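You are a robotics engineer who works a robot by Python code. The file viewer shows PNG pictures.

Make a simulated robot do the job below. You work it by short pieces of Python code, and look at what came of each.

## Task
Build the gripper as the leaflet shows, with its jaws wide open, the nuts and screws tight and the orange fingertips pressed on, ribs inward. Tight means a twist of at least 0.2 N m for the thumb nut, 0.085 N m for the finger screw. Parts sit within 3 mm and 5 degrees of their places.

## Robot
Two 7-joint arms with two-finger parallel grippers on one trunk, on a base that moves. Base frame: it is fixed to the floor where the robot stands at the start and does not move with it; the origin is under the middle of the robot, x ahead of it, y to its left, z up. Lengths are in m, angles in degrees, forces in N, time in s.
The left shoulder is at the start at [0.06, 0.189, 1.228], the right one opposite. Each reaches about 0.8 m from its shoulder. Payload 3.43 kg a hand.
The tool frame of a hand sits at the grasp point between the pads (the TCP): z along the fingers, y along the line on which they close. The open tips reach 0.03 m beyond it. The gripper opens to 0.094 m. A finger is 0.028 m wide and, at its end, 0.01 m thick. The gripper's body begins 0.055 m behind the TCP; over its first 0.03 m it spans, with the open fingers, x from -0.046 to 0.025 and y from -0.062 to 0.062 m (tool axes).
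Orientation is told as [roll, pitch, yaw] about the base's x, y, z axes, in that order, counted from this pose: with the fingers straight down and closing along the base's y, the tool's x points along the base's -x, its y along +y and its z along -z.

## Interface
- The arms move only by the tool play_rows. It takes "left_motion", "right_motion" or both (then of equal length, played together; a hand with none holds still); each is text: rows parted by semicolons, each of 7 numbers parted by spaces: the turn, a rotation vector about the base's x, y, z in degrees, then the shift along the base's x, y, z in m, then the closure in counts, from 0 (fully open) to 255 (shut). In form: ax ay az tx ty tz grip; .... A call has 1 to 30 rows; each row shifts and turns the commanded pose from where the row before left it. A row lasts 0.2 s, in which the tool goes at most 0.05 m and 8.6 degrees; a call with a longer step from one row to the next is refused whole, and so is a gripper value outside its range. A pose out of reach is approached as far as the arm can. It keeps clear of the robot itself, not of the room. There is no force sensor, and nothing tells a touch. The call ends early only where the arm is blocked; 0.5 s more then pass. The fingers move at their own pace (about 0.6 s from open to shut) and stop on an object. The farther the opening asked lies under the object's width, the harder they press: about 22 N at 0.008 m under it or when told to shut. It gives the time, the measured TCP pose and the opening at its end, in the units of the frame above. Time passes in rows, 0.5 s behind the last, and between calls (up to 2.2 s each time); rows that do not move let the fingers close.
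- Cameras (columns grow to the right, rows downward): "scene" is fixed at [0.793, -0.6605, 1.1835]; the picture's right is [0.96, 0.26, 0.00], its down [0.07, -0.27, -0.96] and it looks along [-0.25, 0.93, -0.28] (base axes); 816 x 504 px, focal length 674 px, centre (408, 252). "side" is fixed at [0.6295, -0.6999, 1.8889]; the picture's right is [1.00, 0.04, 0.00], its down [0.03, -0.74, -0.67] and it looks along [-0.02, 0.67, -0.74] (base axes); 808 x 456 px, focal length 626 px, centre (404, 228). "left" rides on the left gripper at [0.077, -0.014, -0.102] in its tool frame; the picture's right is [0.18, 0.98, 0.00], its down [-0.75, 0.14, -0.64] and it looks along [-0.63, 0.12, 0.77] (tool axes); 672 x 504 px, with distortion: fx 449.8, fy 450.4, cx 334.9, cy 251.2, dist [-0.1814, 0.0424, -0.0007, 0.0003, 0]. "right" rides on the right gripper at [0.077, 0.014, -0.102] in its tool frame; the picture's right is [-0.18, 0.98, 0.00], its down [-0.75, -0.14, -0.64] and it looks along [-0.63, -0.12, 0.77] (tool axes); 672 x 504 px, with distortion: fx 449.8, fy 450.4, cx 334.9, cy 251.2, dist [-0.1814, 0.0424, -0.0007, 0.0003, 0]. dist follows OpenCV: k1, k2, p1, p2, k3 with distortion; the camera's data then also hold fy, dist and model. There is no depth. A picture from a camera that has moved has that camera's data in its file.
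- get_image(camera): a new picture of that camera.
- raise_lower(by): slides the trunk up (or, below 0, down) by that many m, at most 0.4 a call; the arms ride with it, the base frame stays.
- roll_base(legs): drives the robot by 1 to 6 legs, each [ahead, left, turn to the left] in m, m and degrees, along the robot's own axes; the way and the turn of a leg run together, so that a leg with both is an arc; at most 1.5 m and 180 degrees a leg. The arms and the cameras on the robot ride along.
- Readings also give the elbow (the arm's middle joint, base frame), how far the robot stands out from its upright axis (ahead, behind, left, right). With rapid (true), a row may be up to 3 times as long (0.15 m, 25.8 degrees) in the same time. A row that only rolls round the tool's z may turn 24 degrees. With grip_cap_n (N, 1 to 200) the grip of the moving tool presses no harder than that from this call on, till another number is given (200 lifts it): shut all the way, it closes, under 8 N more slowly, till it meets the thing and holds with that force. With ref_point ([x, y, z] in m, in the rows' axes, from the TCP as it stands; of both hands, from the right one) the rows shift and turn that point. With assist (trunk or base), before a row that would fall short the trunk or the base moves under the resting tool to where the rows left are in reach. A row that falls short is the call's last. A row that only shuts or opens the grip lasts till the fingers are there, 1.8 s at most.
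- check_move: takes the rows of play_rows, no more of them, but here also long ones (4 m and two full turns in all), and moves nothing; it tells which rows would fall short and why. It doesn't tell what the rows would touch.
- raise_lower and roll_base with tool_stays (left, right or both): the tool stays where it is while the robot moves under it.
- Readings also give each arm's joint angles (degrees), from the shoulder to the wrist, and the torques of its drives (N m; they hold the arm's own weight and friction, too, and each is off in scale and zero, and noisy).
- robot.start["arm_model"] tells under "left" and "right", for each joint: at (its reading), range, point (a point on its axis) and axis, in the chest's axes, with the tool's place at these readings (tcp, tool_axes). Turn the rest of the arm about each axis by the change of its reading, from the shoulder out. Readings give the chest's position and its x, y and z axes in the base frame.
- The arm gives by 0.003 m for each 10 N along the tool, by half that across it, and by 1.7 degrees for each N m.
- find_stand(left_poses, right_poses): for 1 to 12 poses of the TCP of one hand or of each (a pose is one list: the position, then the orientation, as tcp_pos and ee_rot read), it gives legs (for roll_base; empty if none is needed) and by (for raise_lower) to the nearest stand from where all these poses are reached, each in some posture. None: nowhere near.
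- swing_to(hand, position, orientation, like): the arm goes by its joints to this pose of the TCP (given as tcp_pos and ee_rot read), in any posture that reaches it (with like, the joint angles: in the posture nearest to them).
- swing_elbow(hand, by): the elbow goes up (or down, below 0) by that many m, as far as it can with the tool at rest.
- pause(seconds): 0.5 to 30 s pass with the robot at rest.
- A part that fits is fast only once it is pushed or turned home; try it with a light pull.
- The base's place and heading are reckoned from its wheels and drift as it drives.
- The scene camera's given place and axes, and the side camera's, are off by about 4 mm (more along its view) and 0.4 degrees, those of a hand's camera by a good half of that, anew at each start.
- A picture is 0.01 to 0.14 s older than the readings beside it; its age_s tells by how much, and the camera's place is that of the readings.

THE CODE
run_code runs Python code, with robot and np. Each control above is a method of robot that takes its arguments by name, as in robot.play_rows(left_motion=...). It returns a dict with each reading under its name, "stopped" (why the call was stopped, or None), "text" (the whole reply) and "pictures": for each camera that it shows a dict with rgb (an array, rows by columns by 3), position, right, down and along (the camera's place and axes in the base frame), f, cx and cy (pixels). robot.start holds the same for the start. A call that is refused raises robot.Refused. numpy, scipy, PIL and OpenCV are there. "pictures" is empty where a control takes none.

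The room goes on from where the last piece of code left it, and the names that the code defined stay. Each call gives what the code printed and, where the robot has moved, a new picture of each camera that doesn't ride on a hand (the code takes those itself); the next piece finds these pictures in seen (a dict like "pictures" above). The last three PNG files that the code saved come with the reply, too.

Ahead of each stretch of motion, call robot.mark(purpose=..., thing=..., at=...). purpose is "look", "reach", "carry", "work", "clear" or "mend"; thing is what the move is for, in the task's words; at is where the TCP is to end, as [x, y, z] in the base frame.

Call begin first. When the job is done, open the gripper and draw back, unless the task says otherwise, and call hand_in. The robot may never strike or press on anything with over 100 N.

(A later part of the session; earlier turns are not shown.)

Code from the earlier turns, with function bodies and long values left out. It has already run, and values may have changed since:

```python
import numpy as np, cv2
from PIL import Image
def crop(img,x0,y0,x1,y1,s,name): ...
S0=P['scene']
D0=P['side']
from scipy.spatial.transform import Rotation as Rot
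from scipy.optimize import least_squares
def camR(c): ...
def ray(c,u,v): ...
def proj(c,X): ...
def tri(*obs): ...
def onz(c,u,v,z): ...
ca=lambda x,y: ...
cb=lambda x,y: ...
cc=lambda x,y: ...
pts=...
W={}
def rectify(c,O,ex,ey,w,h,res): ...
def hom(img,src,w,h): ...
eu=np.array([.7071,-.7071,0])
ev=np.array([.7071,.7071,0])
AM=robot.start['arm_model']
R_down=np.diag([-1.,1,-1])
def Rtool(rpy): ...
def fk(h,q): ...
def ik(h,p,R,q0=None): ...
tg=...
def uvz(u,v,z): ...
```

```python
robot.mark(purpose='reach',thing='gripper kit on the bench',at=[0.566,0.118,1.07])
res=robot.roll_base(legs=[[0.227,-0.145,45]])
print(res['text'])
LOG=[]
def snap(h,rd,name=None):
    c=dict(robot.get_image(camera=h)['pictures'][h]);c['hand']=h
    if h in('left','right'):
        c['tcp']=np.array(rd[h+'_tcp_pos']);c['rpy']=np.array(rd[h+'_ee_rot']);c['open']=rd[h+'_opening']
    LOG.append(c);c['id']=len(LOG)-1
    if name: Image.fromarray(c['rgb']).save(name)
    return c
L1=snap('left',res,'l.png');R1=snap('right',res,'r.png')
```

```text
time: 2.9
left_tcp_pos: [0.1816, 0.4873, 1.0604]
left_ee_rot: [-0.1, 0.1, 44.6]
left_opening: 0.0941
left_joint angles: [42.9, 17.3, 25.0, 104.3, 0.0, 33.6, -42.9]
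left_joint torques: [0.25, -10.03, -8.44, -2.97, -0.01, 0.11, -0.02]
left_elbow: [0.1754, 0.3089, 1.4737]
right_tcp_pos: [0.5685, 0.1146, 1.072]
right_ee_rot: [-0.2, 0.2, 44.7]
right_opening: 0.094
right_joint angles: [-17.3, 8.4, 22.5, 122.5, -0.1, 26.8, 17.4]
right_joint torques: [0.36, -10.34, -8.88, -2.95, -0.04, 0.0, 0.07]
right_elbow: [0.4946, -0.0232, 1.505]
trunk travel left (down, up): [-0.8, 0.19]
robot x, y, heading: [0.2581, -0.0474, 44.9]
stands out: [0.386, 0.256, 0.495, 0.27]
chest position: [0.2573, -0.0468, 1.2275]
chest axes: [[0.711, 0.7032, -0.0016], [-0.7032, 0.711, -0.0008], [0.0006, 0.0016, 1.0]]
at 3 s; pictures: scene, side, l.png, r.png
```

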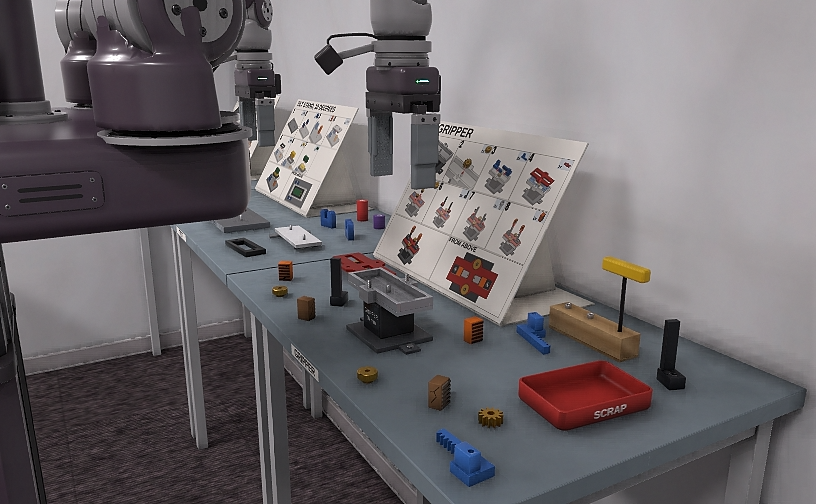

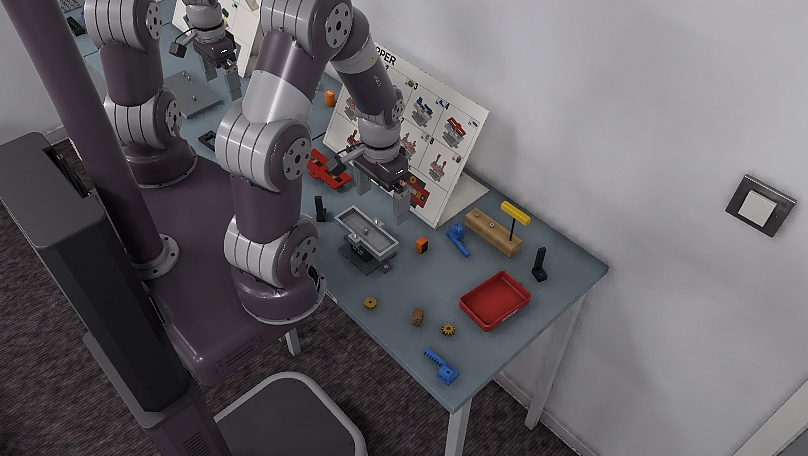

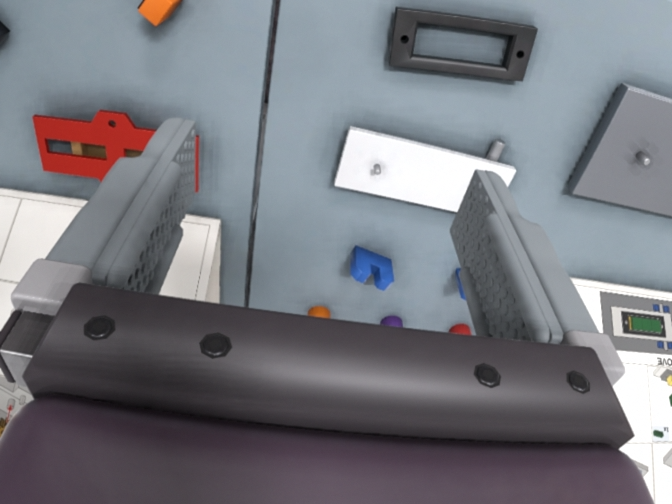

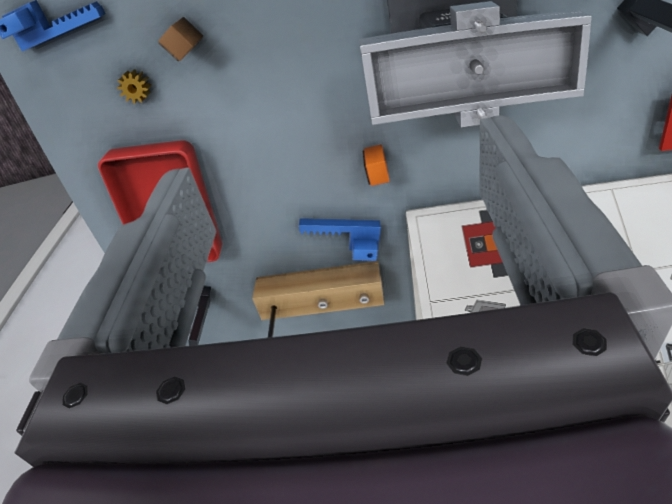

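```python
s2=np.sqrt(.5)
TB=np.array([[s2,-s2,0],[s2,s2,0],[0,0,1.]])  # base -> bench (u,v,z)
def toT(c):
    c=dict(c)
    for k in('position','right','down','along'): c[k]=TB@np.array(c[k],float)
    U,_,Vt=np.linalg.svd(camR(c));M=U@Vt;c['right'],c['down'],c['along']=M
    return c
RD=np.array([[0,-1.,0],[-1,0,0],[0,0,-1]])  # tool axes (columns) in bench frame at yaw 0
def Rz(a): return Rot.from_euler('z',a,degrees=True).as_matrix()
def RT(yaw,tilt=(0,0)): return Rot.from_rotvec(np.radians([tilt[0],tilt[1],0])).as_matrix()@Rz(yaw)@RD
def meas(rd,h): return TB@np.array(rd[h+'_tcp_pos']),TB@Rtool(rd[h+'_ee_rot'])
print(meas(res,'right'))
CMD={h:list(meas(res,h))+[0] for h in('left','right')}
def fkT(rd,h):
    p,R=fk(h,rd[h+'_joint angles']);return p,R
HIST=[]
last=res
def cnt(w): return int(round(np.clip(255*(1-w/0.094),0,255)))
def snap(h,name=None):
    c=toT(robot.get_image(camera=h)['pictures'][h]);c['hand']=h
    if h in('left','right'):
        c['p'],c['R']=meas(last,h);c['open']=last[h+'_opening'];c['cp']=CMD[h][0].copy();c['cR']=CMD[h][1].copy();c['q']=last[h+'_joint angles']
    LOG.append(c);c['id']=len(LOG)-1
    if name: Image.fromarray(c['rgb']).save(name)
    return c
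LOG.clear();L1=snap('left');R1=snap('right');SC=toT(S0);SD=toT(D0)
from scipy.spatial.transform import Slerp
def yawof(R):
    M=R@RD.T;return np.degrees(np.arctan2(M[1,0],M[0,0]))
def plan(h,pts,yaw=None,R=None,grip=None,v=0.04,w=7.5,blend=0.04,n=None,rot_span=(0,1),grip_span=(0,1),dyaw=None):
    """smooth path through pts (bench frame), corners rounded; returns list of (p,R,g)"""
    p0,R0,g0=CMD[h];Pp=[p0]+[np.array(p,float) for p in pts]
    dense=[Pp[0]]
    for i in range(1,len(Pp)-1):
        a,b,c=Pp[i-1:i+2];la,lc=np.linalg.norm(a-b),np.linalg.norm(c-b)
        ra=min(blend,la*(.9 if i==1 else .5));rc=min(blend,lc*(.9 if i==len(Pp)-2 else .5))
        A=b+(a-b)/la*ra;C=b+(c-b)/lc*rc
        dense+=[(1-t)**2*A+2*t*(1-t)*b+t*t*C for t in np.linspace(0,1,12)]
    dense.append(Pp[-1]);dense=np.array(dense);s=np.r_[0,np.cumsum(np.linalg.norm(np.diff(dense,axis=0),axis=1)+1e-9)]
    if R is None and yaw is not None: R=RT(yaw)
    if dyaw is not None:
        R1_=Rz(dyaw)@R0 if R is None else R
        resid=Rot.from_matrix(Rz(-dyaw)@R1_@R0.T).as_rotvec();ang=abs(dyaw)+np.degrees(np.linalg.norm(resid))
        Rf=lambda t:Rz(dyaw*t)@Rot.from_rotvec(resid*t).as_matrix()@R0
    else:
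        R1_=R0 if R is None else R;rv=Rot.from_matrix(R1_@R0.T).as_rotvec();ang=np.degrees(np.linalg.norm(rv))
        Rf=lambda t:Rot.from_rotvec(rv*t).as_matrix()@R0
    def ease(t,a=.25):
        t=np.clip(t,0,1);vm=1/(1-a)
        return vm*t*t/(2*a) if t<a else (1-vm*(1-t)**2/(2*a) if t>1-a else vm*(t-a/2))
    if n is None: n=int(max(1,np.ceil(1.34*s[-1]/v),np.ceil(1.34*ang/w/(rot_span[1]-rot_span[0]))))
    g1=g0 if grip is None else cnt(grip);out=[]
    for k in range(1,n+1):
        t=k/n;e=ease(t)*s[-1];p=np.array([np.interp(e,s,dense[:,j]) for j in range(3)])
        tg_=np.clip((t-grip_span[0])/(grip_span[1]-grip_span[0]),0,1)
        out.append((p,Rf(ease((t-rot_span[0])/(rot_span[1]-rot_span[0]))),int(round(g0+(g1-g0)*tg_))))
    return out
def rows_of(st,seq):
    p,R,g=st;rows=[]
    for p1,R1_,g1 in seq:
        rv=TB.T@np.degrees(Rot.from_matrix(R1_@R.T).as_rotvec());d=TB.T@(p1-p)
        rows.append('%.4f %.4f %.4f %.6f %.6f %.6f %d'%(*rv,*d,g1));p,R=p1,R1_
    return '; '.join(rows)
def report(h):
    p,R=meas(last,h);e=np.degrees(Rot.from_matrix(R@CMD[h][1].T).as_rotvec())
    print(h,'cmd',CMD[h][0],'yaw %.1f'%yawof(CMD[h][1]),'meas-cmd mm',np.round((p-CMD[h][0])*1e3,1),'deg',np.round(e,2),'open',last[h+'_opening'],'q',last[h+'_joint angles'],'tq',last[h+'_joint torques'],'chestz',last['chest position'][2])
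def play(right=None,left=None,quiet=False,**kw):
    global last
    sq={h:list(s) for h,s in(('right',right),('left',left)) if s}
    n=max(len(s) for s in sq.values())
    for s in sq.values(): s+= [s[-1]]*(n-len(s))
    for i in range(0,n,30):
        a={h+'_motion':rows_of(CMD[h],s[i:i+30]) for h,s in sq.items()}
        last=robot.play_rows(**a,**kw)
        for h,s in sq.items(): CMD[h]=list(s[i:i+30][-1])
        HIST.append((last,{h:[np.copy(x) for x in CMD[h]] for h in CMD}));last.pop('pictures',None)
        if last['stopped']: print('STOPPED',last['stopped'],last['text']);break
    extra=[l for l in last['text'].split('\n') if l.split(':')[0] not in last]
    if extra: print(extra)
    if not quiet:
        for h in sq: report(h)
    return last
def check(right=None,left=None):
    a={h+'_motion':rows_of(CMD[h],s[:30]) for h,s in(('right',right),('left',left)) if s}
    print(robot.check_move(**a)['text'])
def mark(purpose,thing,p): robot.mark(purpose=purpose,thing=thing,at=[round(float(x),4) for x in TB.T@np.array(p,float)])
def zoom(c,x0,y0,x1,y1,s,name=None,pts=None,segs=None,gamma=1.0,grid=0):
    a=cv2.resize(c['rgb'][y0:y1,x0:x1],None,fx=s,fy=s,interpolation=cv2.INTER_CUBIC)
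    if gamma!=1: a=(255*(a/255.)**gamma).astype(np.uint8)
    a=np.ascontiguousarray(a)
    f=lambda p:tuple(int(v) for v in np.round(((np.array(p)-[x0,y0]+.5)*s-.5)*16))
    if segs is not None:
        for sg in segs:
            Pq=np.array(sg)
            if len(Pq)==2: Pq=np.linspace(Pq[0],Pq[1],8)
            q=proj(c,Pq)
            for i in range(len(q)-1): cv2.line(a,f(q[i]),f(q[i+1]),(0,255,0),1,cv2.LINE_AA,4)
    if pts is not None:
        for q in proj(c,np.array(pts)): cv2.circle(a,f(q),40,(255,0,255),1,cv2.LINE_AA,4)
    if grid:
        for x in range(-(-x0//grid)*grid,x1,grid):
            X=int((x-x0+.5)*s);cv2.line(a,(X,0),(X,8),(255,255,0),1);cv2.putText(a,str(x),(X+2,18),0,.4,(255,255,0),1)
        for y in range(-(-y0//grid)*grid,y1,grid):
            Y=int((y-y0+.5)*s);cv2.line(a,(0,Y),(8,Y),(255,255,0),1);cv2.putText(a,str(y),(10,Y+4),0,.4,(255,255,0),1)
    if name: Image.fromarray(a).save(name)
    return a
def topview(c,u0,u1,v0,v1,z,res=0.0001,name=None,gamma=1.0,step=0.01):
    a=rectify(c,np.array([u0,v1,z]),np.array([1.,0,0]),np.array([0,-1.,0]),u1-u0,v1-v0,res)
    if gamma!=1: a=(255*(a/255.)**gamma).astype(np.uint8)
    for u in np.arange(np.ceil(u0/step)*step,u1,step):
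        X=int(round((u-u0)/res));cv2.line(a,(X,0),(X,8),(255,255,0),1);cv2.putText(a,'%d'%round(u*1e3),(X+2,18),0,.4,(255,255,0),1)
    for v in np.arange(np.ceil(v0/step)*step,v1,step):
        Y=int(round((v1-v)/res));cv2.line(a,(0,Y),(8,Y),(255,255,0),1);cv2.putText(a,'%d'%round(v*1e3),(10,Y+4),0,.4,(255,255,0),1)
    if name: Image.fromarray(a).save(name)
    return a
zoom(R1,340,0,620,140,4,'a.png');zoom(R1,240,140,420,330,5,'b.png');zoom(R1,0,0,220,120,5,'c.png')
```

```text
(array([0.321, 0.483, 1.072]), array([[-0.0052, -1.    ,  0.0035],
       [-1.    ,  0.0052, -0.0035],
       [ 0.0035, -0.0035, -1.    ]]))
at 3 s; pictures: a.png, b.png, c.png
```

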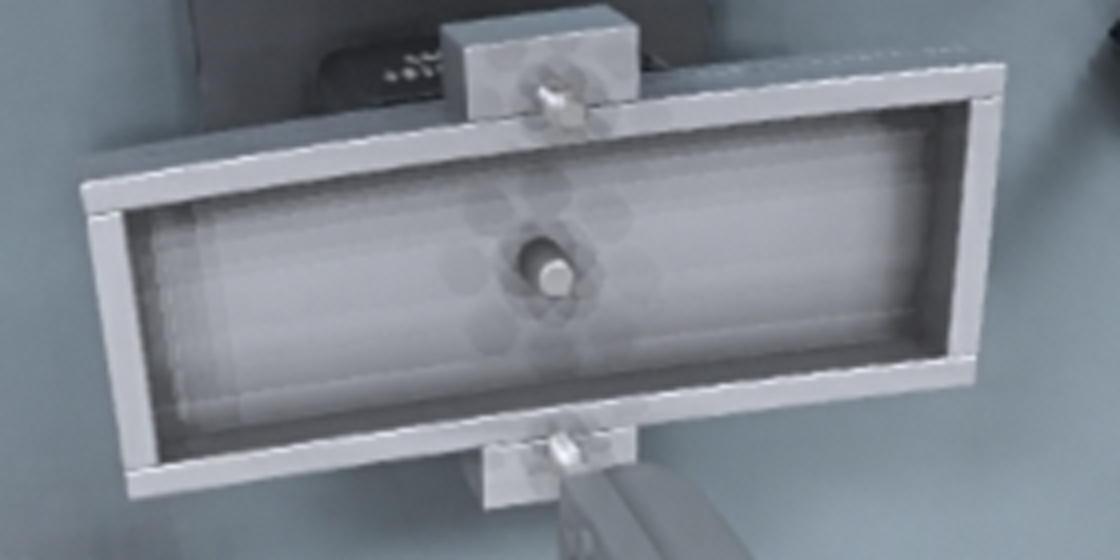

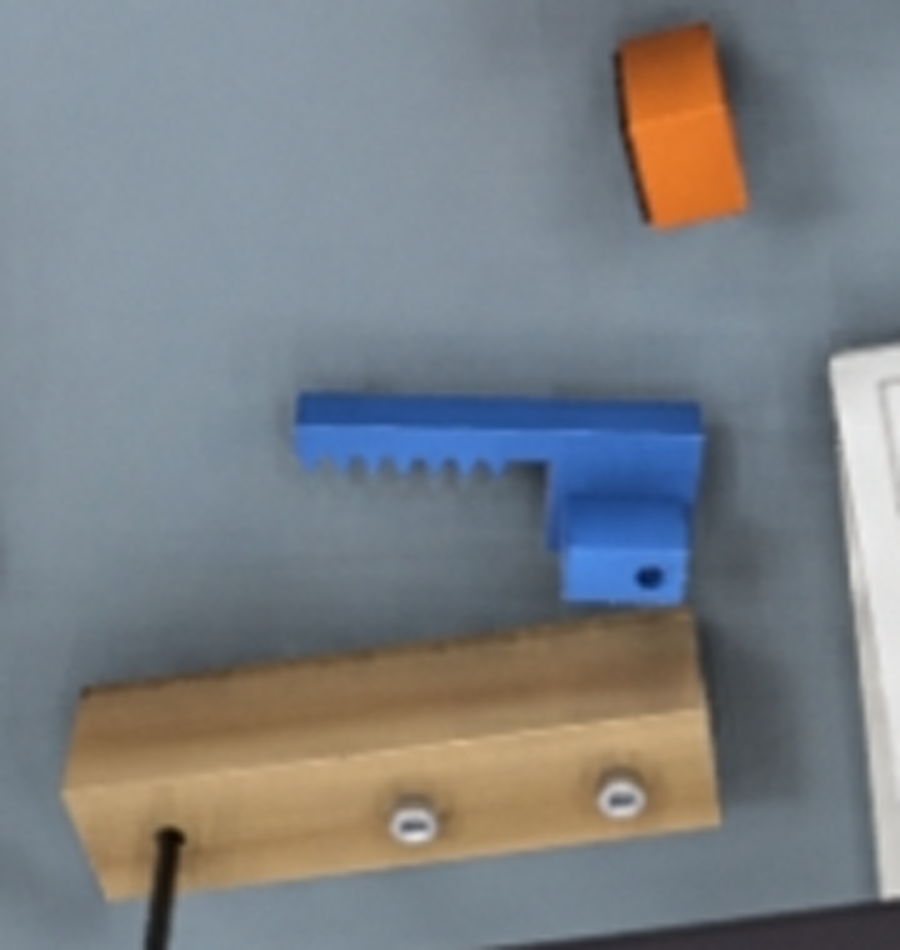

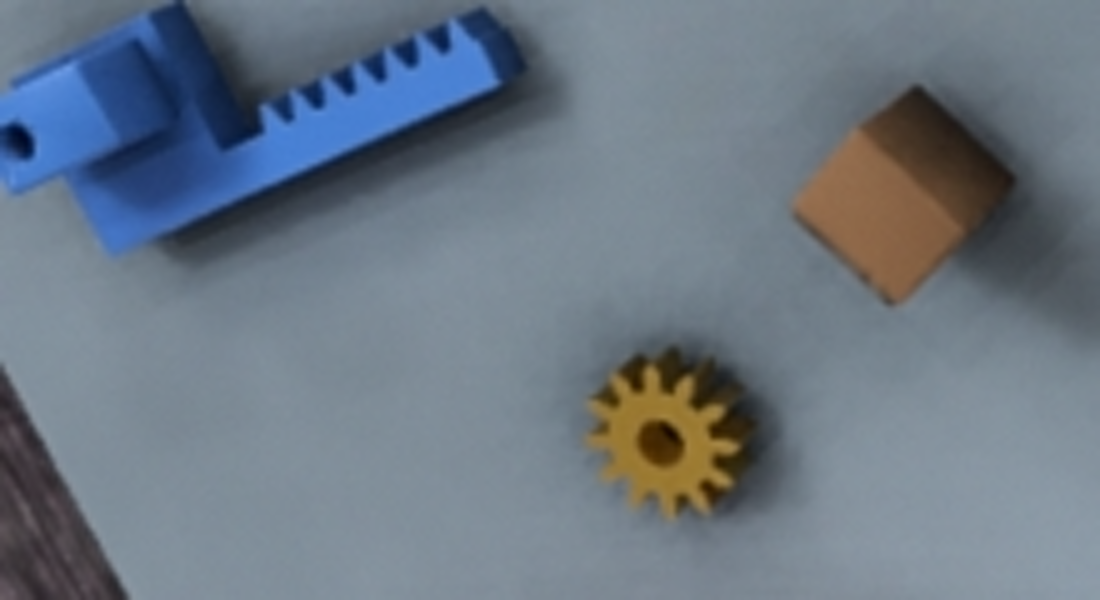

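```python
def Z(x0,y0,s): return lambda x,y:(x0+(x+.5)/s-.5,y0+(y+.5)/s-.5)
za,zb,zc=Z(340,0,4),Z(240,140,5),Z(0,0,5)
OBS={k:[('S',a),('D',b)] for k,(a,b) in pts.items()}
for k,p in dict(axle=za(556,276),hFR=za(81,185),hBR=za(130,498),hFL=za(1004,64),hBL=za(975,382),studF=za(572,112),gear=zc(660,442),rackR=zc(14,140),rackB=zb(649,577),scr1=zb(621,799),scr2=zb(413,825),keyhole=zb(173,836),tipR=zb(688,167),leafBR=zb(830,356)).items(): OBS[k].append(('R1',p))
OBS['wFR']=[('S',cb(847,397)),('D',cc(1085,478)),('R1',zb(63,792))]
OBS['wBR']=[('S',cb(920,375)),('D',cc(1128,442)),('R1',zb(107,899))]
OBS['wFL']=[('S',cb(560,266)),('D',cc(900,343)),('R1',zb(704,709))]
OBS['wFRb']=[('S',cb(840,484)),('D',cc(1082,510)),('R1',zb(82,691))]
CAMS={'S':SC,'D':SD,'R1':R1}
def pert(c,x):
    c=dict(c);M=camR(c)@Rot.from_rotvec(x[3:]).as_matrix().T;c['position']=c['position']+x[:3];c['right'],c['down'],c['along']=M;return c
def BA(OBS,CAMS,sig,px=0.5):
    ks=list(OBS);cn=list(CAMS);X0=np.array([tri(*[(CAMS[c],p) for c,p in OBS[k]])[0] for k in ks])
    def f(x):
        cs={c:pert(CAMS[c],x[6*i:6*i+6]) for i,c in enumerate(cn)};X=x[6*len(cn):].reshape(-1,3);r=[]
        for k,Xk in zip(ks,X):
            for c,p in OBS[k]: r+=list((proj(cs[c],Xk)[0]-p)/px)
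        for i,c in enumerate(cn): r+=list(x[6*i:6*i+3]/sig[c][0])+list(x[6*i+3:6*i+6]/np.radians(sig[c][1]))
        return np.array(r)
    s=least_squares(f,np.r_[np.zeros(6*len(cn)),X0.ravel()],loss='soft_l1',x_scale=1e-3);x=s.x
    cs={c:pert(CAMS[c],x[6*i:6*i+6]) for i,c in enumerate(cn)}
    for i,c in enumerate(cn): print(c,np.round(x[6*i:6*i+3]*1e3,1),np.round(np.degrees(x[6*i+3:6*i+6]),2))
    return cs,dict(zip(ks,x[6*len(cn):].reshape(-1,3)))
cs,W=BA(OBS,CAMS,{'S':(.006,.5),'D':(.006,.5),'R1':(.002,.25)})
for k in W: print(k,np.round(W[k]*1e3,1),[np.round(proj(cs[c],W[k])[0]-p,1).tolist() for c,p in OBS[k]])
```

```text
S [-2.1 -7.6  2. ] [ 0.01 -0.12 -0.04]
D [ 2.1  1.5 -1. ] [-0.06 -0.11 -0.29]
R1 [-0.   0.4 -0.1] [0.05 0.04 0.17]
axle [228.5 509.6 876.7] [[-0.1, -0.1], [0.1, 0.4], [0.1, 0.0]]
studF [228.4 479.4 888.8] [[0.2, 0.1], [0.1, -0.7], [-0.0, -0.2]]
studB [230.6 537.9 889.6] [[0.1, -0.0], [-0.1, 0.0]]
hFR [304.6 481.8 878.9] [[-0.6, 0.0], [-0.1, 0.4], [-0.0, 0.3]]
hBR [304.6 536.4 879.2] [[0.1, 0.0], [0.4, -0.6], [-0.0, -0.2]]
hFL [152.4 482.7 877. ] [[0.5, -0.0], [-0.0, -0.0], [0.1, -0.1]]
hBL [152.6 537.9 877.8] [[-0.1, 0.0], [-0.0, -0.1], [-0.0, 0.1]]
nutR [342.4 418.9 814.8] [[-0.1, 0.0], [0.1, -0.0]]
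nutL [-10.2 430.4 814.2] [[-0.1, 0.0], [0.1, -0.1]]
gear [497.8 492.2 812.2] [[-0.0, 0.0], [-0.0, -0.1], [-0.0, 0.0]]
rackR [573.  412.7 831.5] [[-0.0, -0.1], [0.1, 0.3], [0.0, 0.0]]
rackB [326.3 695.3 831.9] [[-0.1, 0.2], [-0.3, 0.2], [-0.0, 0.3]]
scr1 [339.9 747.4 840.9] [[0.1, -0.0], [-0.1, 0.2], [0.0, 0.1]]
scr2 [384.9 747.1 840.8] [[0.2, -0.1], [-0.2, 0.2], [0.0, -0.0]]
keyhole [439.5 747.8 834. ] [[0.1, 0.0], [-0.1, -0.4], [-0.1, -0.2]]
keytop [438.4 749.6 926.6] [[-0.1, 0.0], [0.1, -0.0]]
fingR [522.2 744.4 880. ] [[0.3, -0.0], [-0.7, 0.0]]
fingL [ 81.4 493.8 880.2] [[0.1, -0.0], [-0.1, 0.1]]
tipR [306.6 602.5 834.5] [[-0.4, 0.2], [-0.1, 0.1], [-0.0, 0.3]]
tipL [-87.1 468.9 833.8] [[0.1, -0.0], [-0.1, 0.1]]
leafBR [284.2 668.8 802.9] [[0.2, -0.0], [-0.4, 0.1], [-0.0, -0.0]]
leafBL [-139.3  671.7  801.4] [[0.1, -0.0], [-0.1, 0.1]]
tabcorner [622.4 875.4 797.1] [[-0.1, 0.0], [0.3, 0.0]]
baseFR [276.3 466.4 802.2] [[-0.2, 0.0], [0.3, -0.1]]
leafTL [-135.3  818.5 1063.2] [[-0.3, 0.1], [0.4, -0.1]]
leafTR [ 285.2  819.6 1063.9] [[0.1, -0.0], [-0.2, 0.0]]
wFR [459.4 730.1 834. ] [[-0.1, 0.0], [0.6, -0.5], [-0.1, -0.2]]
wBR [459.5 764.1 835.1] [[0.2, -0.3], [-0.1, 0.2], [0.1, -0.2]]
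wFL [319.7 730.8 833.6] [[0.0, -0.1], [0.5, -0.7], [-0.0, -0.4]]
wFRb [459.5 730.6 802.8] [[-0.2, 0.2], [-0.3, 0.4], [0.0, 0.6]]
at 3 s; pictures: none, as the robot has not moved
```

```python
SC,SD=cs['S'],cs['D']
mark('reach','pinion',[.498,.492,.834])
play(plan('right',[[.49,.49,.96],[.498,.492,.885]],yaw=0,grip=0.05))
R2=snap('right','r.png')
```

```text
right cmd [0.498 0.492 0.885] yaw 0.0 meas-cmd mm [-0.6 -2.3  1.7] deg [0.1 0.  0. ] open 0.0501 q [18.0, 36.3, 39.2, 103.3, 5.4, 1.1, -23.7] tq [0.35, -13.82, -8.7, -0.31, -0.06, -0.06, 0.11] chestz 1.2269
at 6 s; pictures: scene, side, r.png
```

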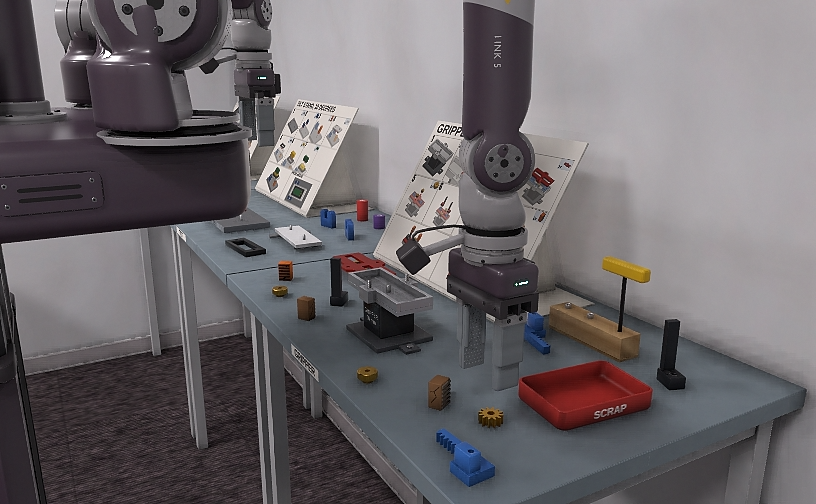

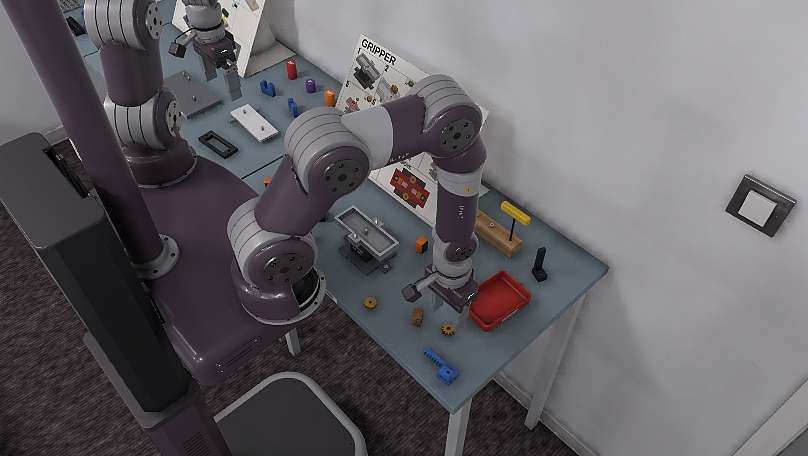

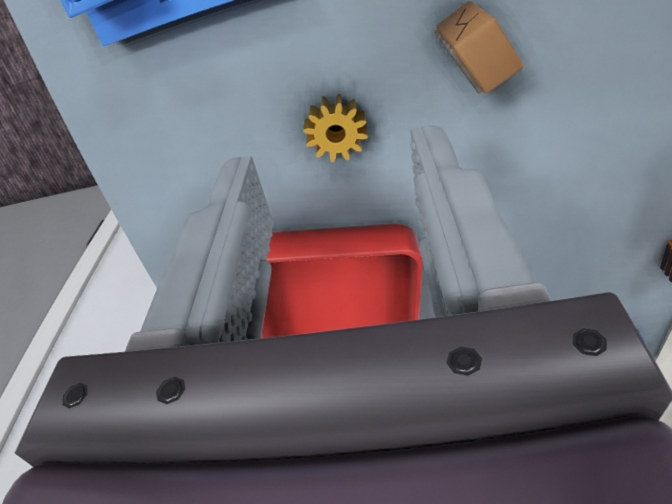

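```python
def toolcam(c):
    d=dict(c);R=c['R'];d['position']=R.T@(c['position']-c['p'])
    for k in('right','down','along'): d[k]=R.T@c[k]
    return d
print([ (toolcam(c)['position'],camR(toolcam(c))) for c in (R1,R2)])
def fsegs(w):
    return [[[-.014,s*w/2,.03],[.014,s*w/2,.03]] for s in(1,-1)]+[[[x,s*w/2,.03],[x,s*w/2,-.02]] for s in(1,-1) for x in(.014,-.014)]+[[[.014,s*w/2,.03],[.014,s*(w/2+.01),.03]] for s in(1,-1)]
zoom(toolcam(R2),180,80,500,340,4,'a.png',segs=fsegs(R2['open']))
topview(R2,.475,.52,.47,.515,.812,0.00006,'b.png',step=.005)
ch=np.array(res['chest position']);CA=np.array(res['chest axes'])
def fkw(rd,h):
    p,R=fk(h,rd[h+'_joint angles']);CAx=Rz(44.8);return TB@(np.array([.2575,-.047,1.227])+CAx@p),TB@CAx@R
for rd in(res,last): print(fkw(rd,'right')[0],meas(rd,'right')[0],fkw(rd,'left')[0],meas(rd,'left')[0],rd['chest position'],rd['robot x, y, heading'])
```

```text
[(array([ 0.0795,  0.0148, -0.1016]), array([[-0.1839,  0.9829, -0.0011],
       [-0.754 , -0.1418, -0.6414],
       [-0.6306, -0.1172,  0.7672]])), (array([ 0.077 ,  0.0135, -0.1014]), array([[-0.1837,  0.983 ,  0.0003],
       [-0.7546, -0.1408, -0.6409],
       [-0.63  , -0.1179,  0.7676]]))]
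[0.3214 0.4804 1.0718] [0.321 0.483 1.072] [-0.2143  0.4706  1.062 ] [-0.2162  0.473   1.0604] [0.2573, -0.0468, 1.2275] [0.2581, -0.0474, 44.9]
[0.4976 0.4896 0.8869] [0.4974 0.4897 0.8867] [-0.2147  0.4701  1.0623] [-0.2159  0.4727  1.0618] [0.2573, -0.0471, 1.2269] [0.2581, -0.0475, 44.9]
at 6 s; pictures: a.png, b.png
```

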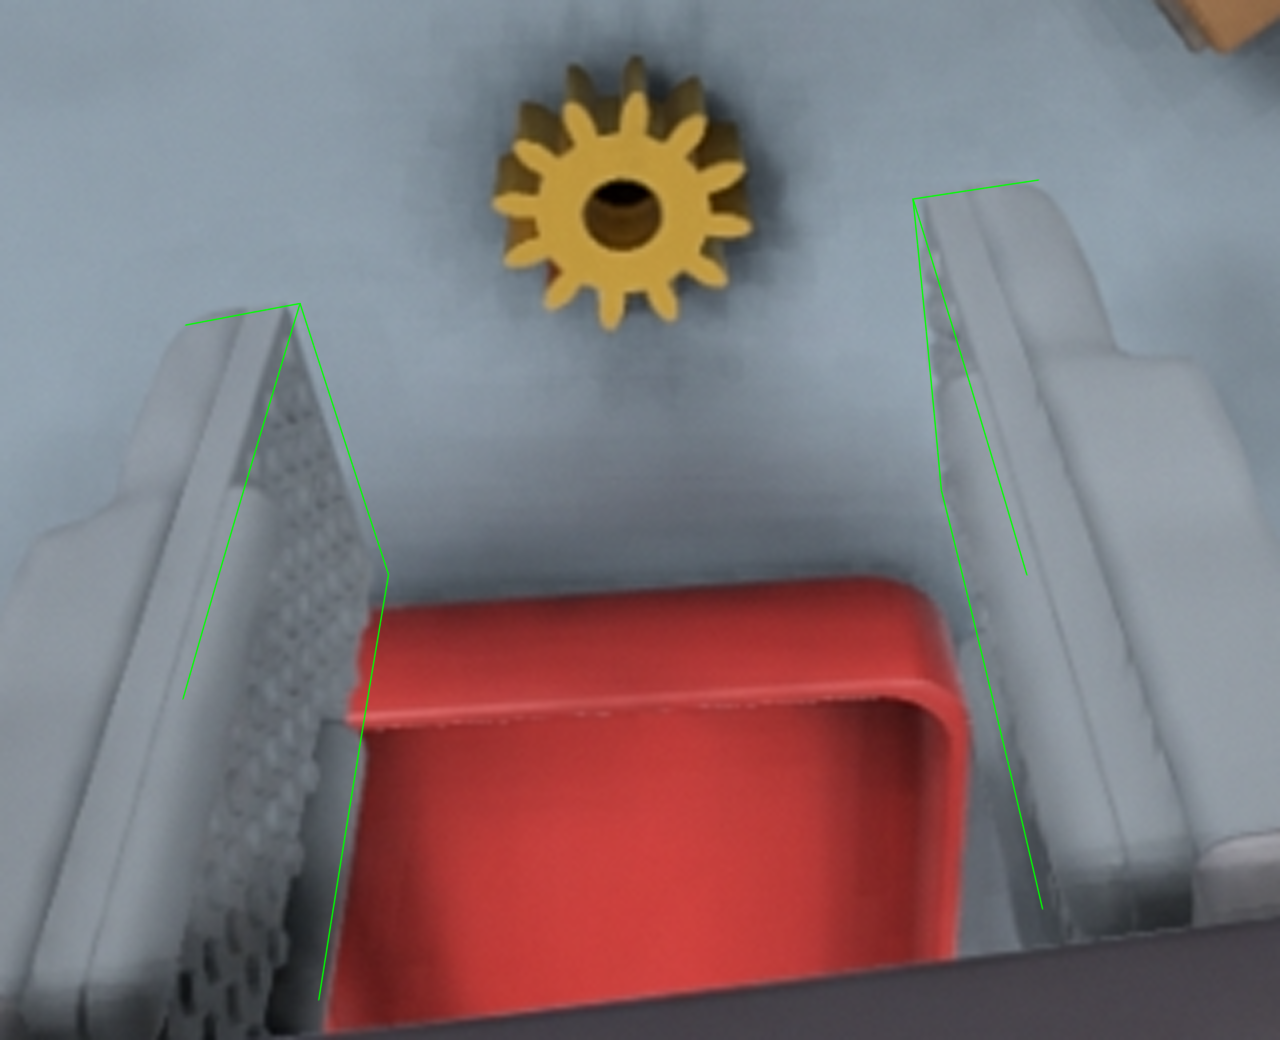

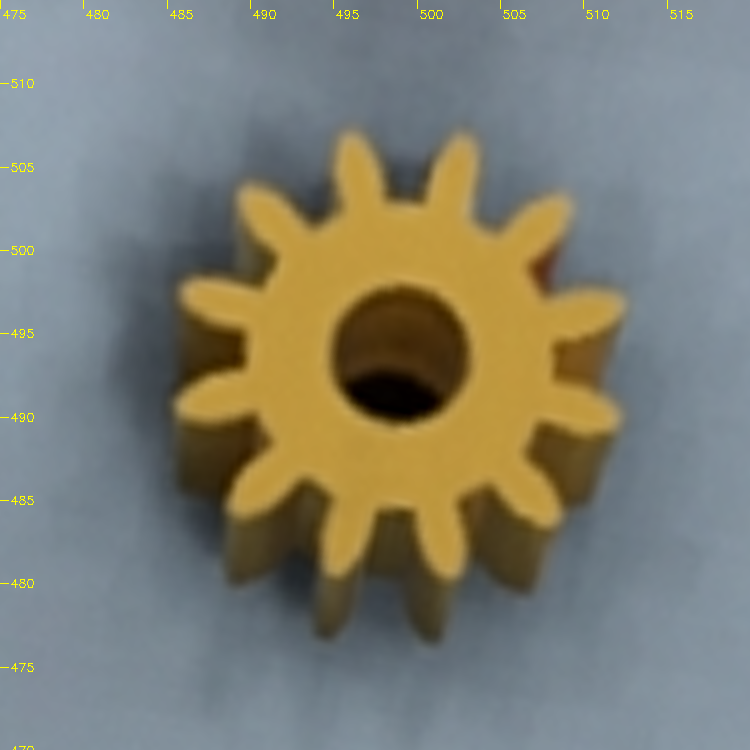

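```python
MOUNT={}
for h,c in(('right',R2),):
    t=toolcam(c);MOUNT[h]=(np.array([.077,.014,-.102]),camR(t))
Mr=MOUNT['right'][1];Ml=Mr*np.array([[-1,1,-1],[1,-1,1],[1,-1,1]]);MOUNT['left']=(np.array([.077,-.014,-.102]),Ml)
def camtcp(c):
    t,M=MOUNT[c['hand']];R=camR(c).T@M;return c['position']-R@t,R
L2=snap('left')
for c in(L1,L2,R1,R2):
    p,R=camtcp(c);print(c['hand'],p,c['p'],np.degrees(Rot.from_matrix(R@RD.T).as_rotvec()),np.degrees(Rot.from_matrix(c['R']@RD.T).as_rotvec()))
CMD['right'][0]=CMD['right'][0]+np.array([-.0005,-.0023,.0017])
play(plan('right',[[.499,.4935,.86],[.499,.4935,.834]],yaw=-1,grip=0.04,v=0.025))
R3=snap('right','r.png')
print(camtcp(R3)[0],fkw(last,'right')[0])
```

```text
left [-0.2173  0.4725  1.0616] [-0.2162  0.473   1.0604] [-0.1169 -0.1052 -0.413 ] [-0.1003 -0.0997 -0.3999]
left [-0.2151  0.4715  1.0616] [-0.2159  0.4727  1.0618] [ 0.0466 -0.1015 -0.2467] [-0.0003 -0.1    -0.4   ]
right [0.3201 0.4806 1.0716] [0.321 0.483 1.072] [-0.1547 -0.1292 -0.3163] [-0.2005 -0.1995 -0.2997]
right [0.4979 0.4897 0.8861] [0.4974 0.4897 0.8867] [0.1 0.  0. ] [0.1 0.  0. ]
right cmd [0.499  0.4935 0.834 ] yaw -1.0 meas-cmd mm [ 3.1  0.8 -1.9] deg [-0.2  0.   0.1] open 0.04 q [18.4, 43.4, 45.6, 90.9, 5.0, 0.2, -22.9] tq [0.41, -14.85, -7.86, -0.29, -0.06, -0.05, 0.08] chestz 1.2242
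[0.5029 0.495  0.834 ] [0.5017 0.4948 0.8355]
at 7 s; pictures: scene, side, r.png
```

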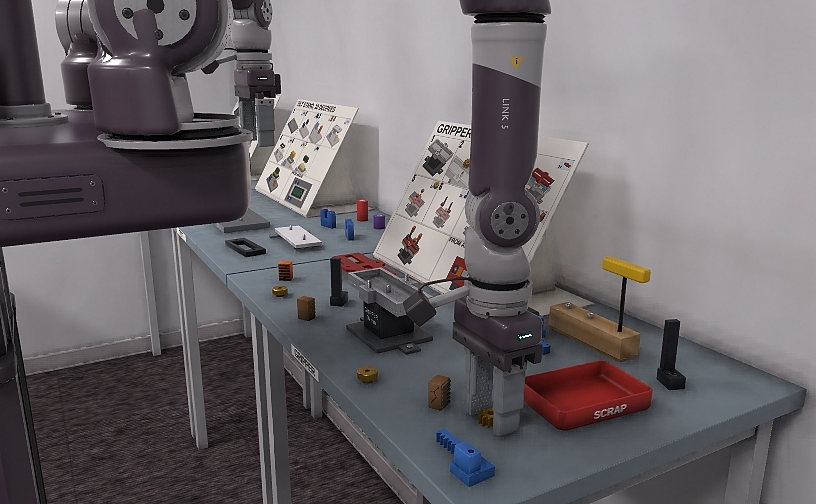

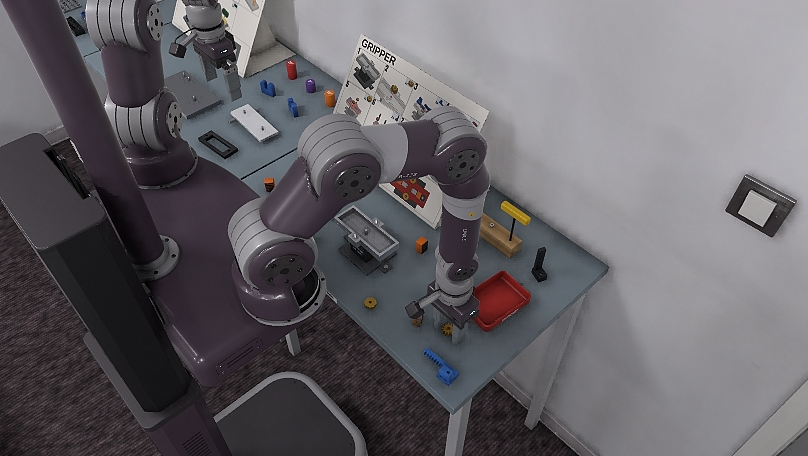

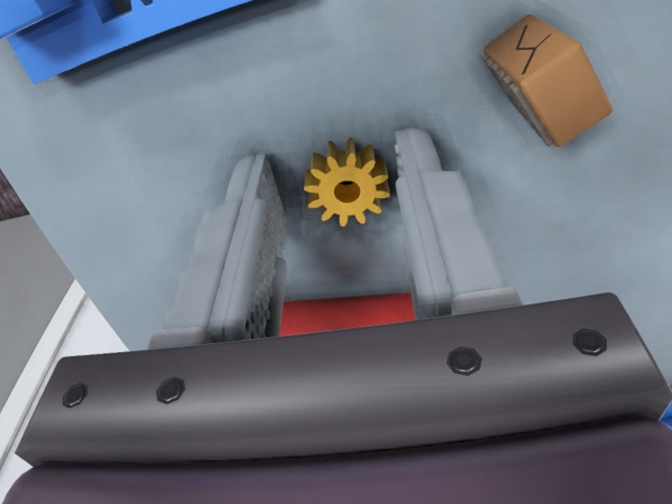

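```python
R3b=snap('right')
print(camtcp(R3b)[0], np.abs(R3b['rgb'].astype(int)-R3['rgb']).mean())
def tcam(c):
    d=dict(c);t,M=MOUNT[c['hand']];d['position']=t;d['right'],d['down'],d['along']=M;return d
a=topview(R3,.47,.535,.47,.515,.812,0.0001,step=.005);b=topview(R3b,.47,.535,.47,.515,.812,0.0001,step=.005)
Image.fromarray(np.hstack([a,b])).save('a.png')
zoom(tcam(R3b),200,100,480,340,4,'b.png',segs=fsegs(R3['open']))
```

```text
[0.5029 0.495  0.834 ] 1.2870498315066767
at 7 s; pictures: a.png, b.png
```

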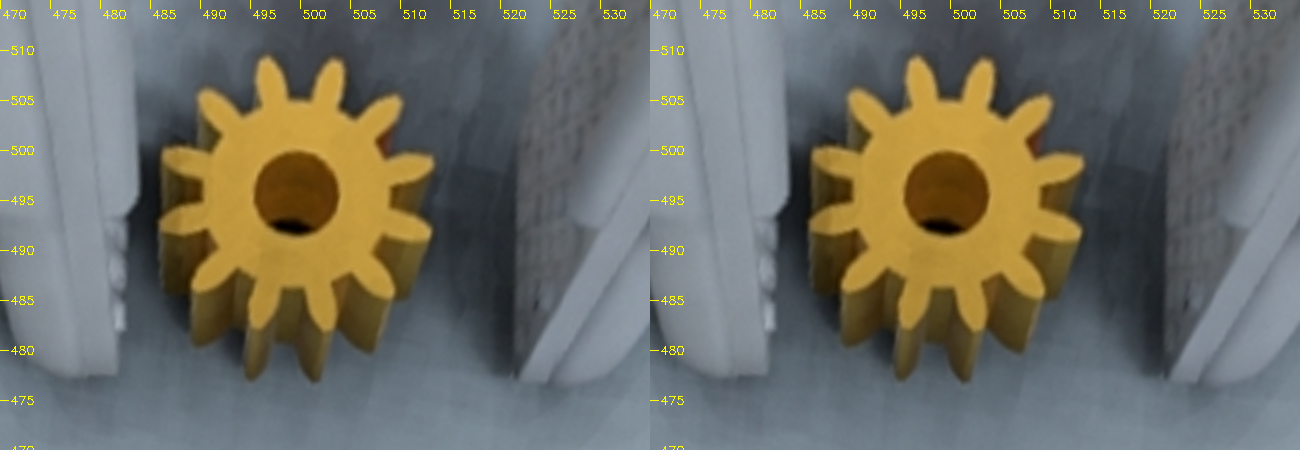

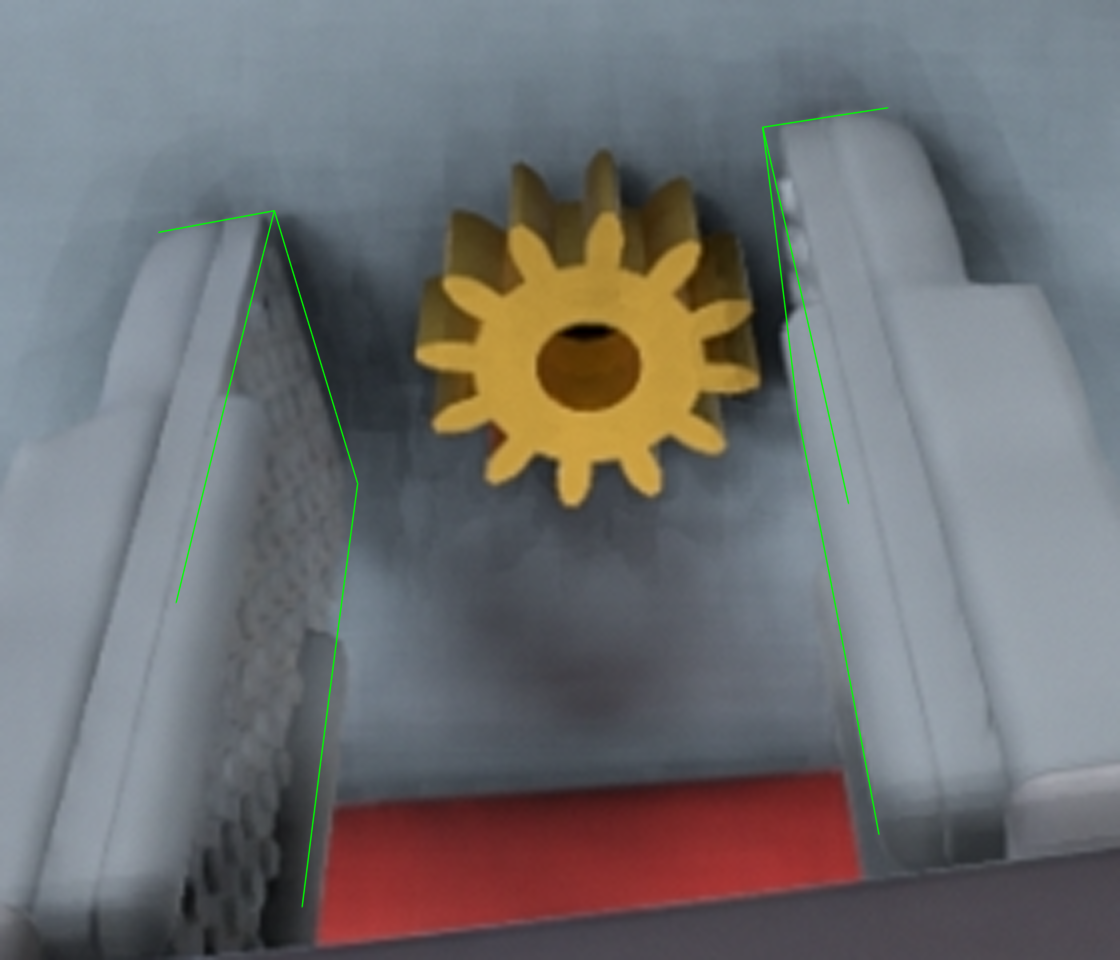

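```python
p=CMD['right'][0]+[-.003,0,.002];R=CMD['right'][1]
play([(p,R,cnt(.034)),(p,R,255)])
R4=snap('right')
print(camtcp(R4)[0],fkw(last,'right')[0])
zoom(tcam(R4),200,100,480,340,4,'b.png',segs=fsegs(R4['open']))
```

```text
right cmd [0.496  0.4935 0.836 ] yaw -1.0 meas-cmd mm [ 3.   0.6 -0.7] deg [0.01 0.4  0.1 ] open 0.0256 q [18.1, 38.4, 53.5, 85.8, 9.4, 2.4, -26.9] tq [0.65, -13.78, -8.72, -1.03, -0.03, 0.05, 0.06] chestz 1.224
[0.4986 0.4944 0.8343] [0.4984 0.494  0.8381]
at 7 s; pictures: scene, side, b.png
```

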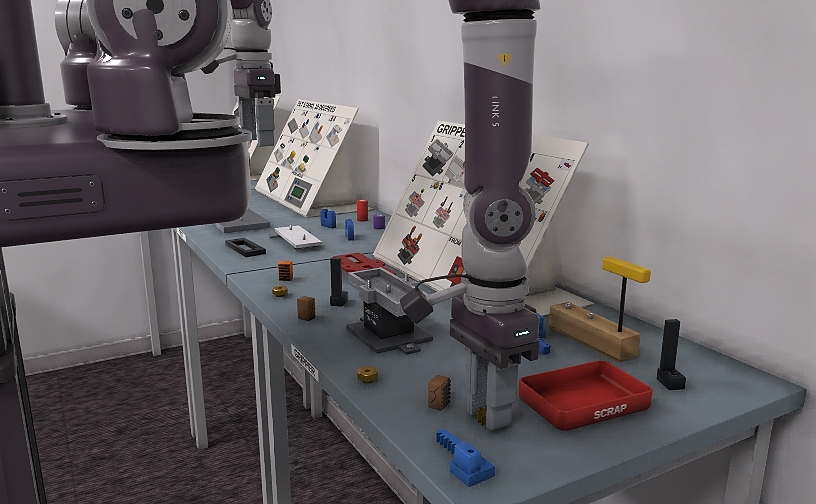

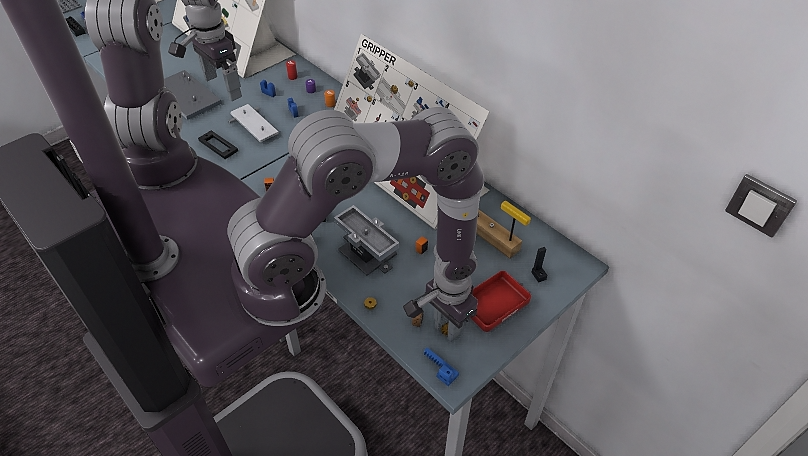

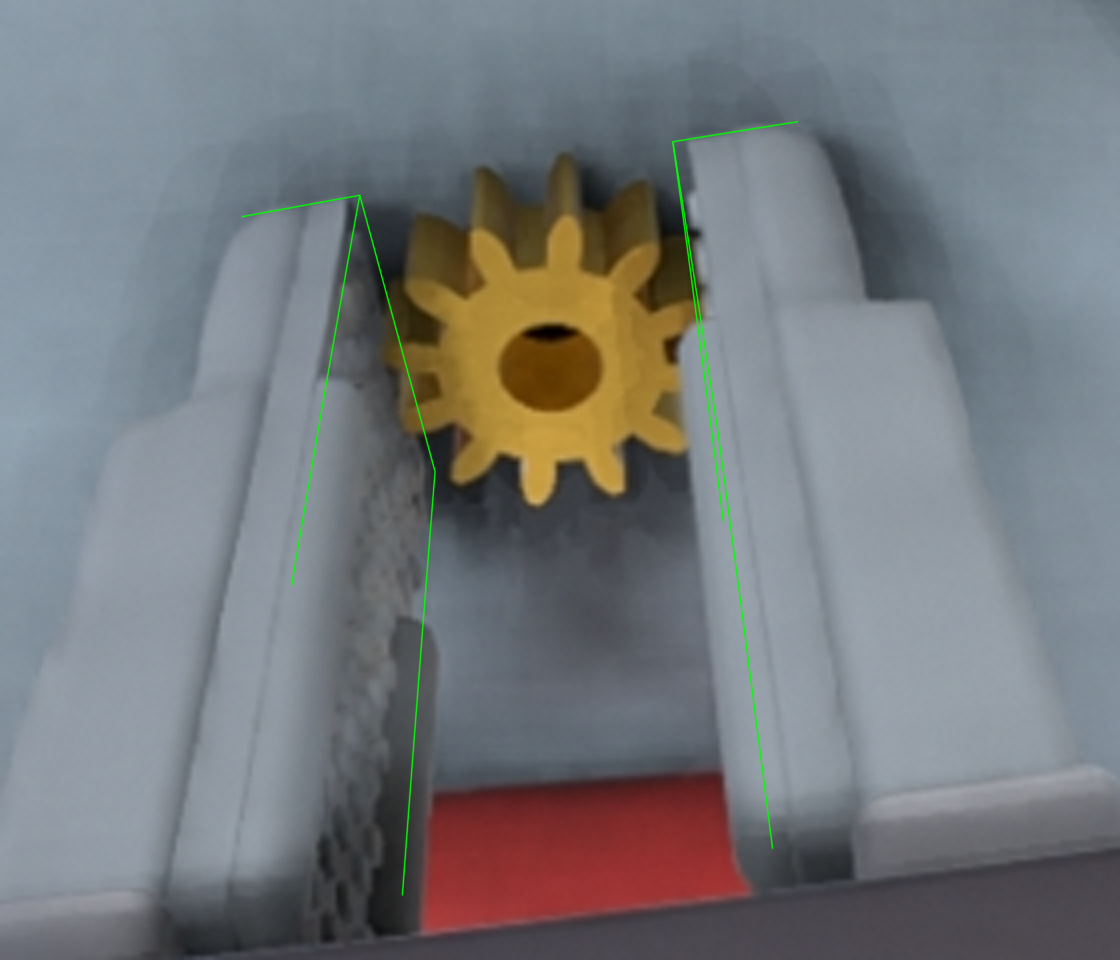

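```python
CMD['right'][0]=CMD['right'][0]+np.array([.0015,.0005,-.0007])
mark('carry','pinion',[.2285,.5096,.90])
play(plan('right',[[.4975,.494,.955],[.2285,.5096,.955],[.2285,.5096,.945]],yaw=0,blend=0.06))
R5=snap('right')
print(camtcp(R5)[0],fkw(last,'right')[0])
zoom(R5,0,0,672,340,2,'r.png')
```

```text
right cmd [0.2285 0.5096 0.945 ] yaw 0.0 meas-cmd mm [ 2.  -2.7 -1.4] deg [-0.   0.3 -0. ] open 0.0256 q [-30.5, 33.9, 29.8, 102.1, 0.8, 13.8, 29.4] tq [0.8, -14.49, -9.73, -2.35, -0.02, 0.01, 0.05] chestz 1.2325
[0.2289 0.5067 0.9433] [0.2292 0.5071 0.94  ]
at 10 s; pictures: scene, side, r.png
```

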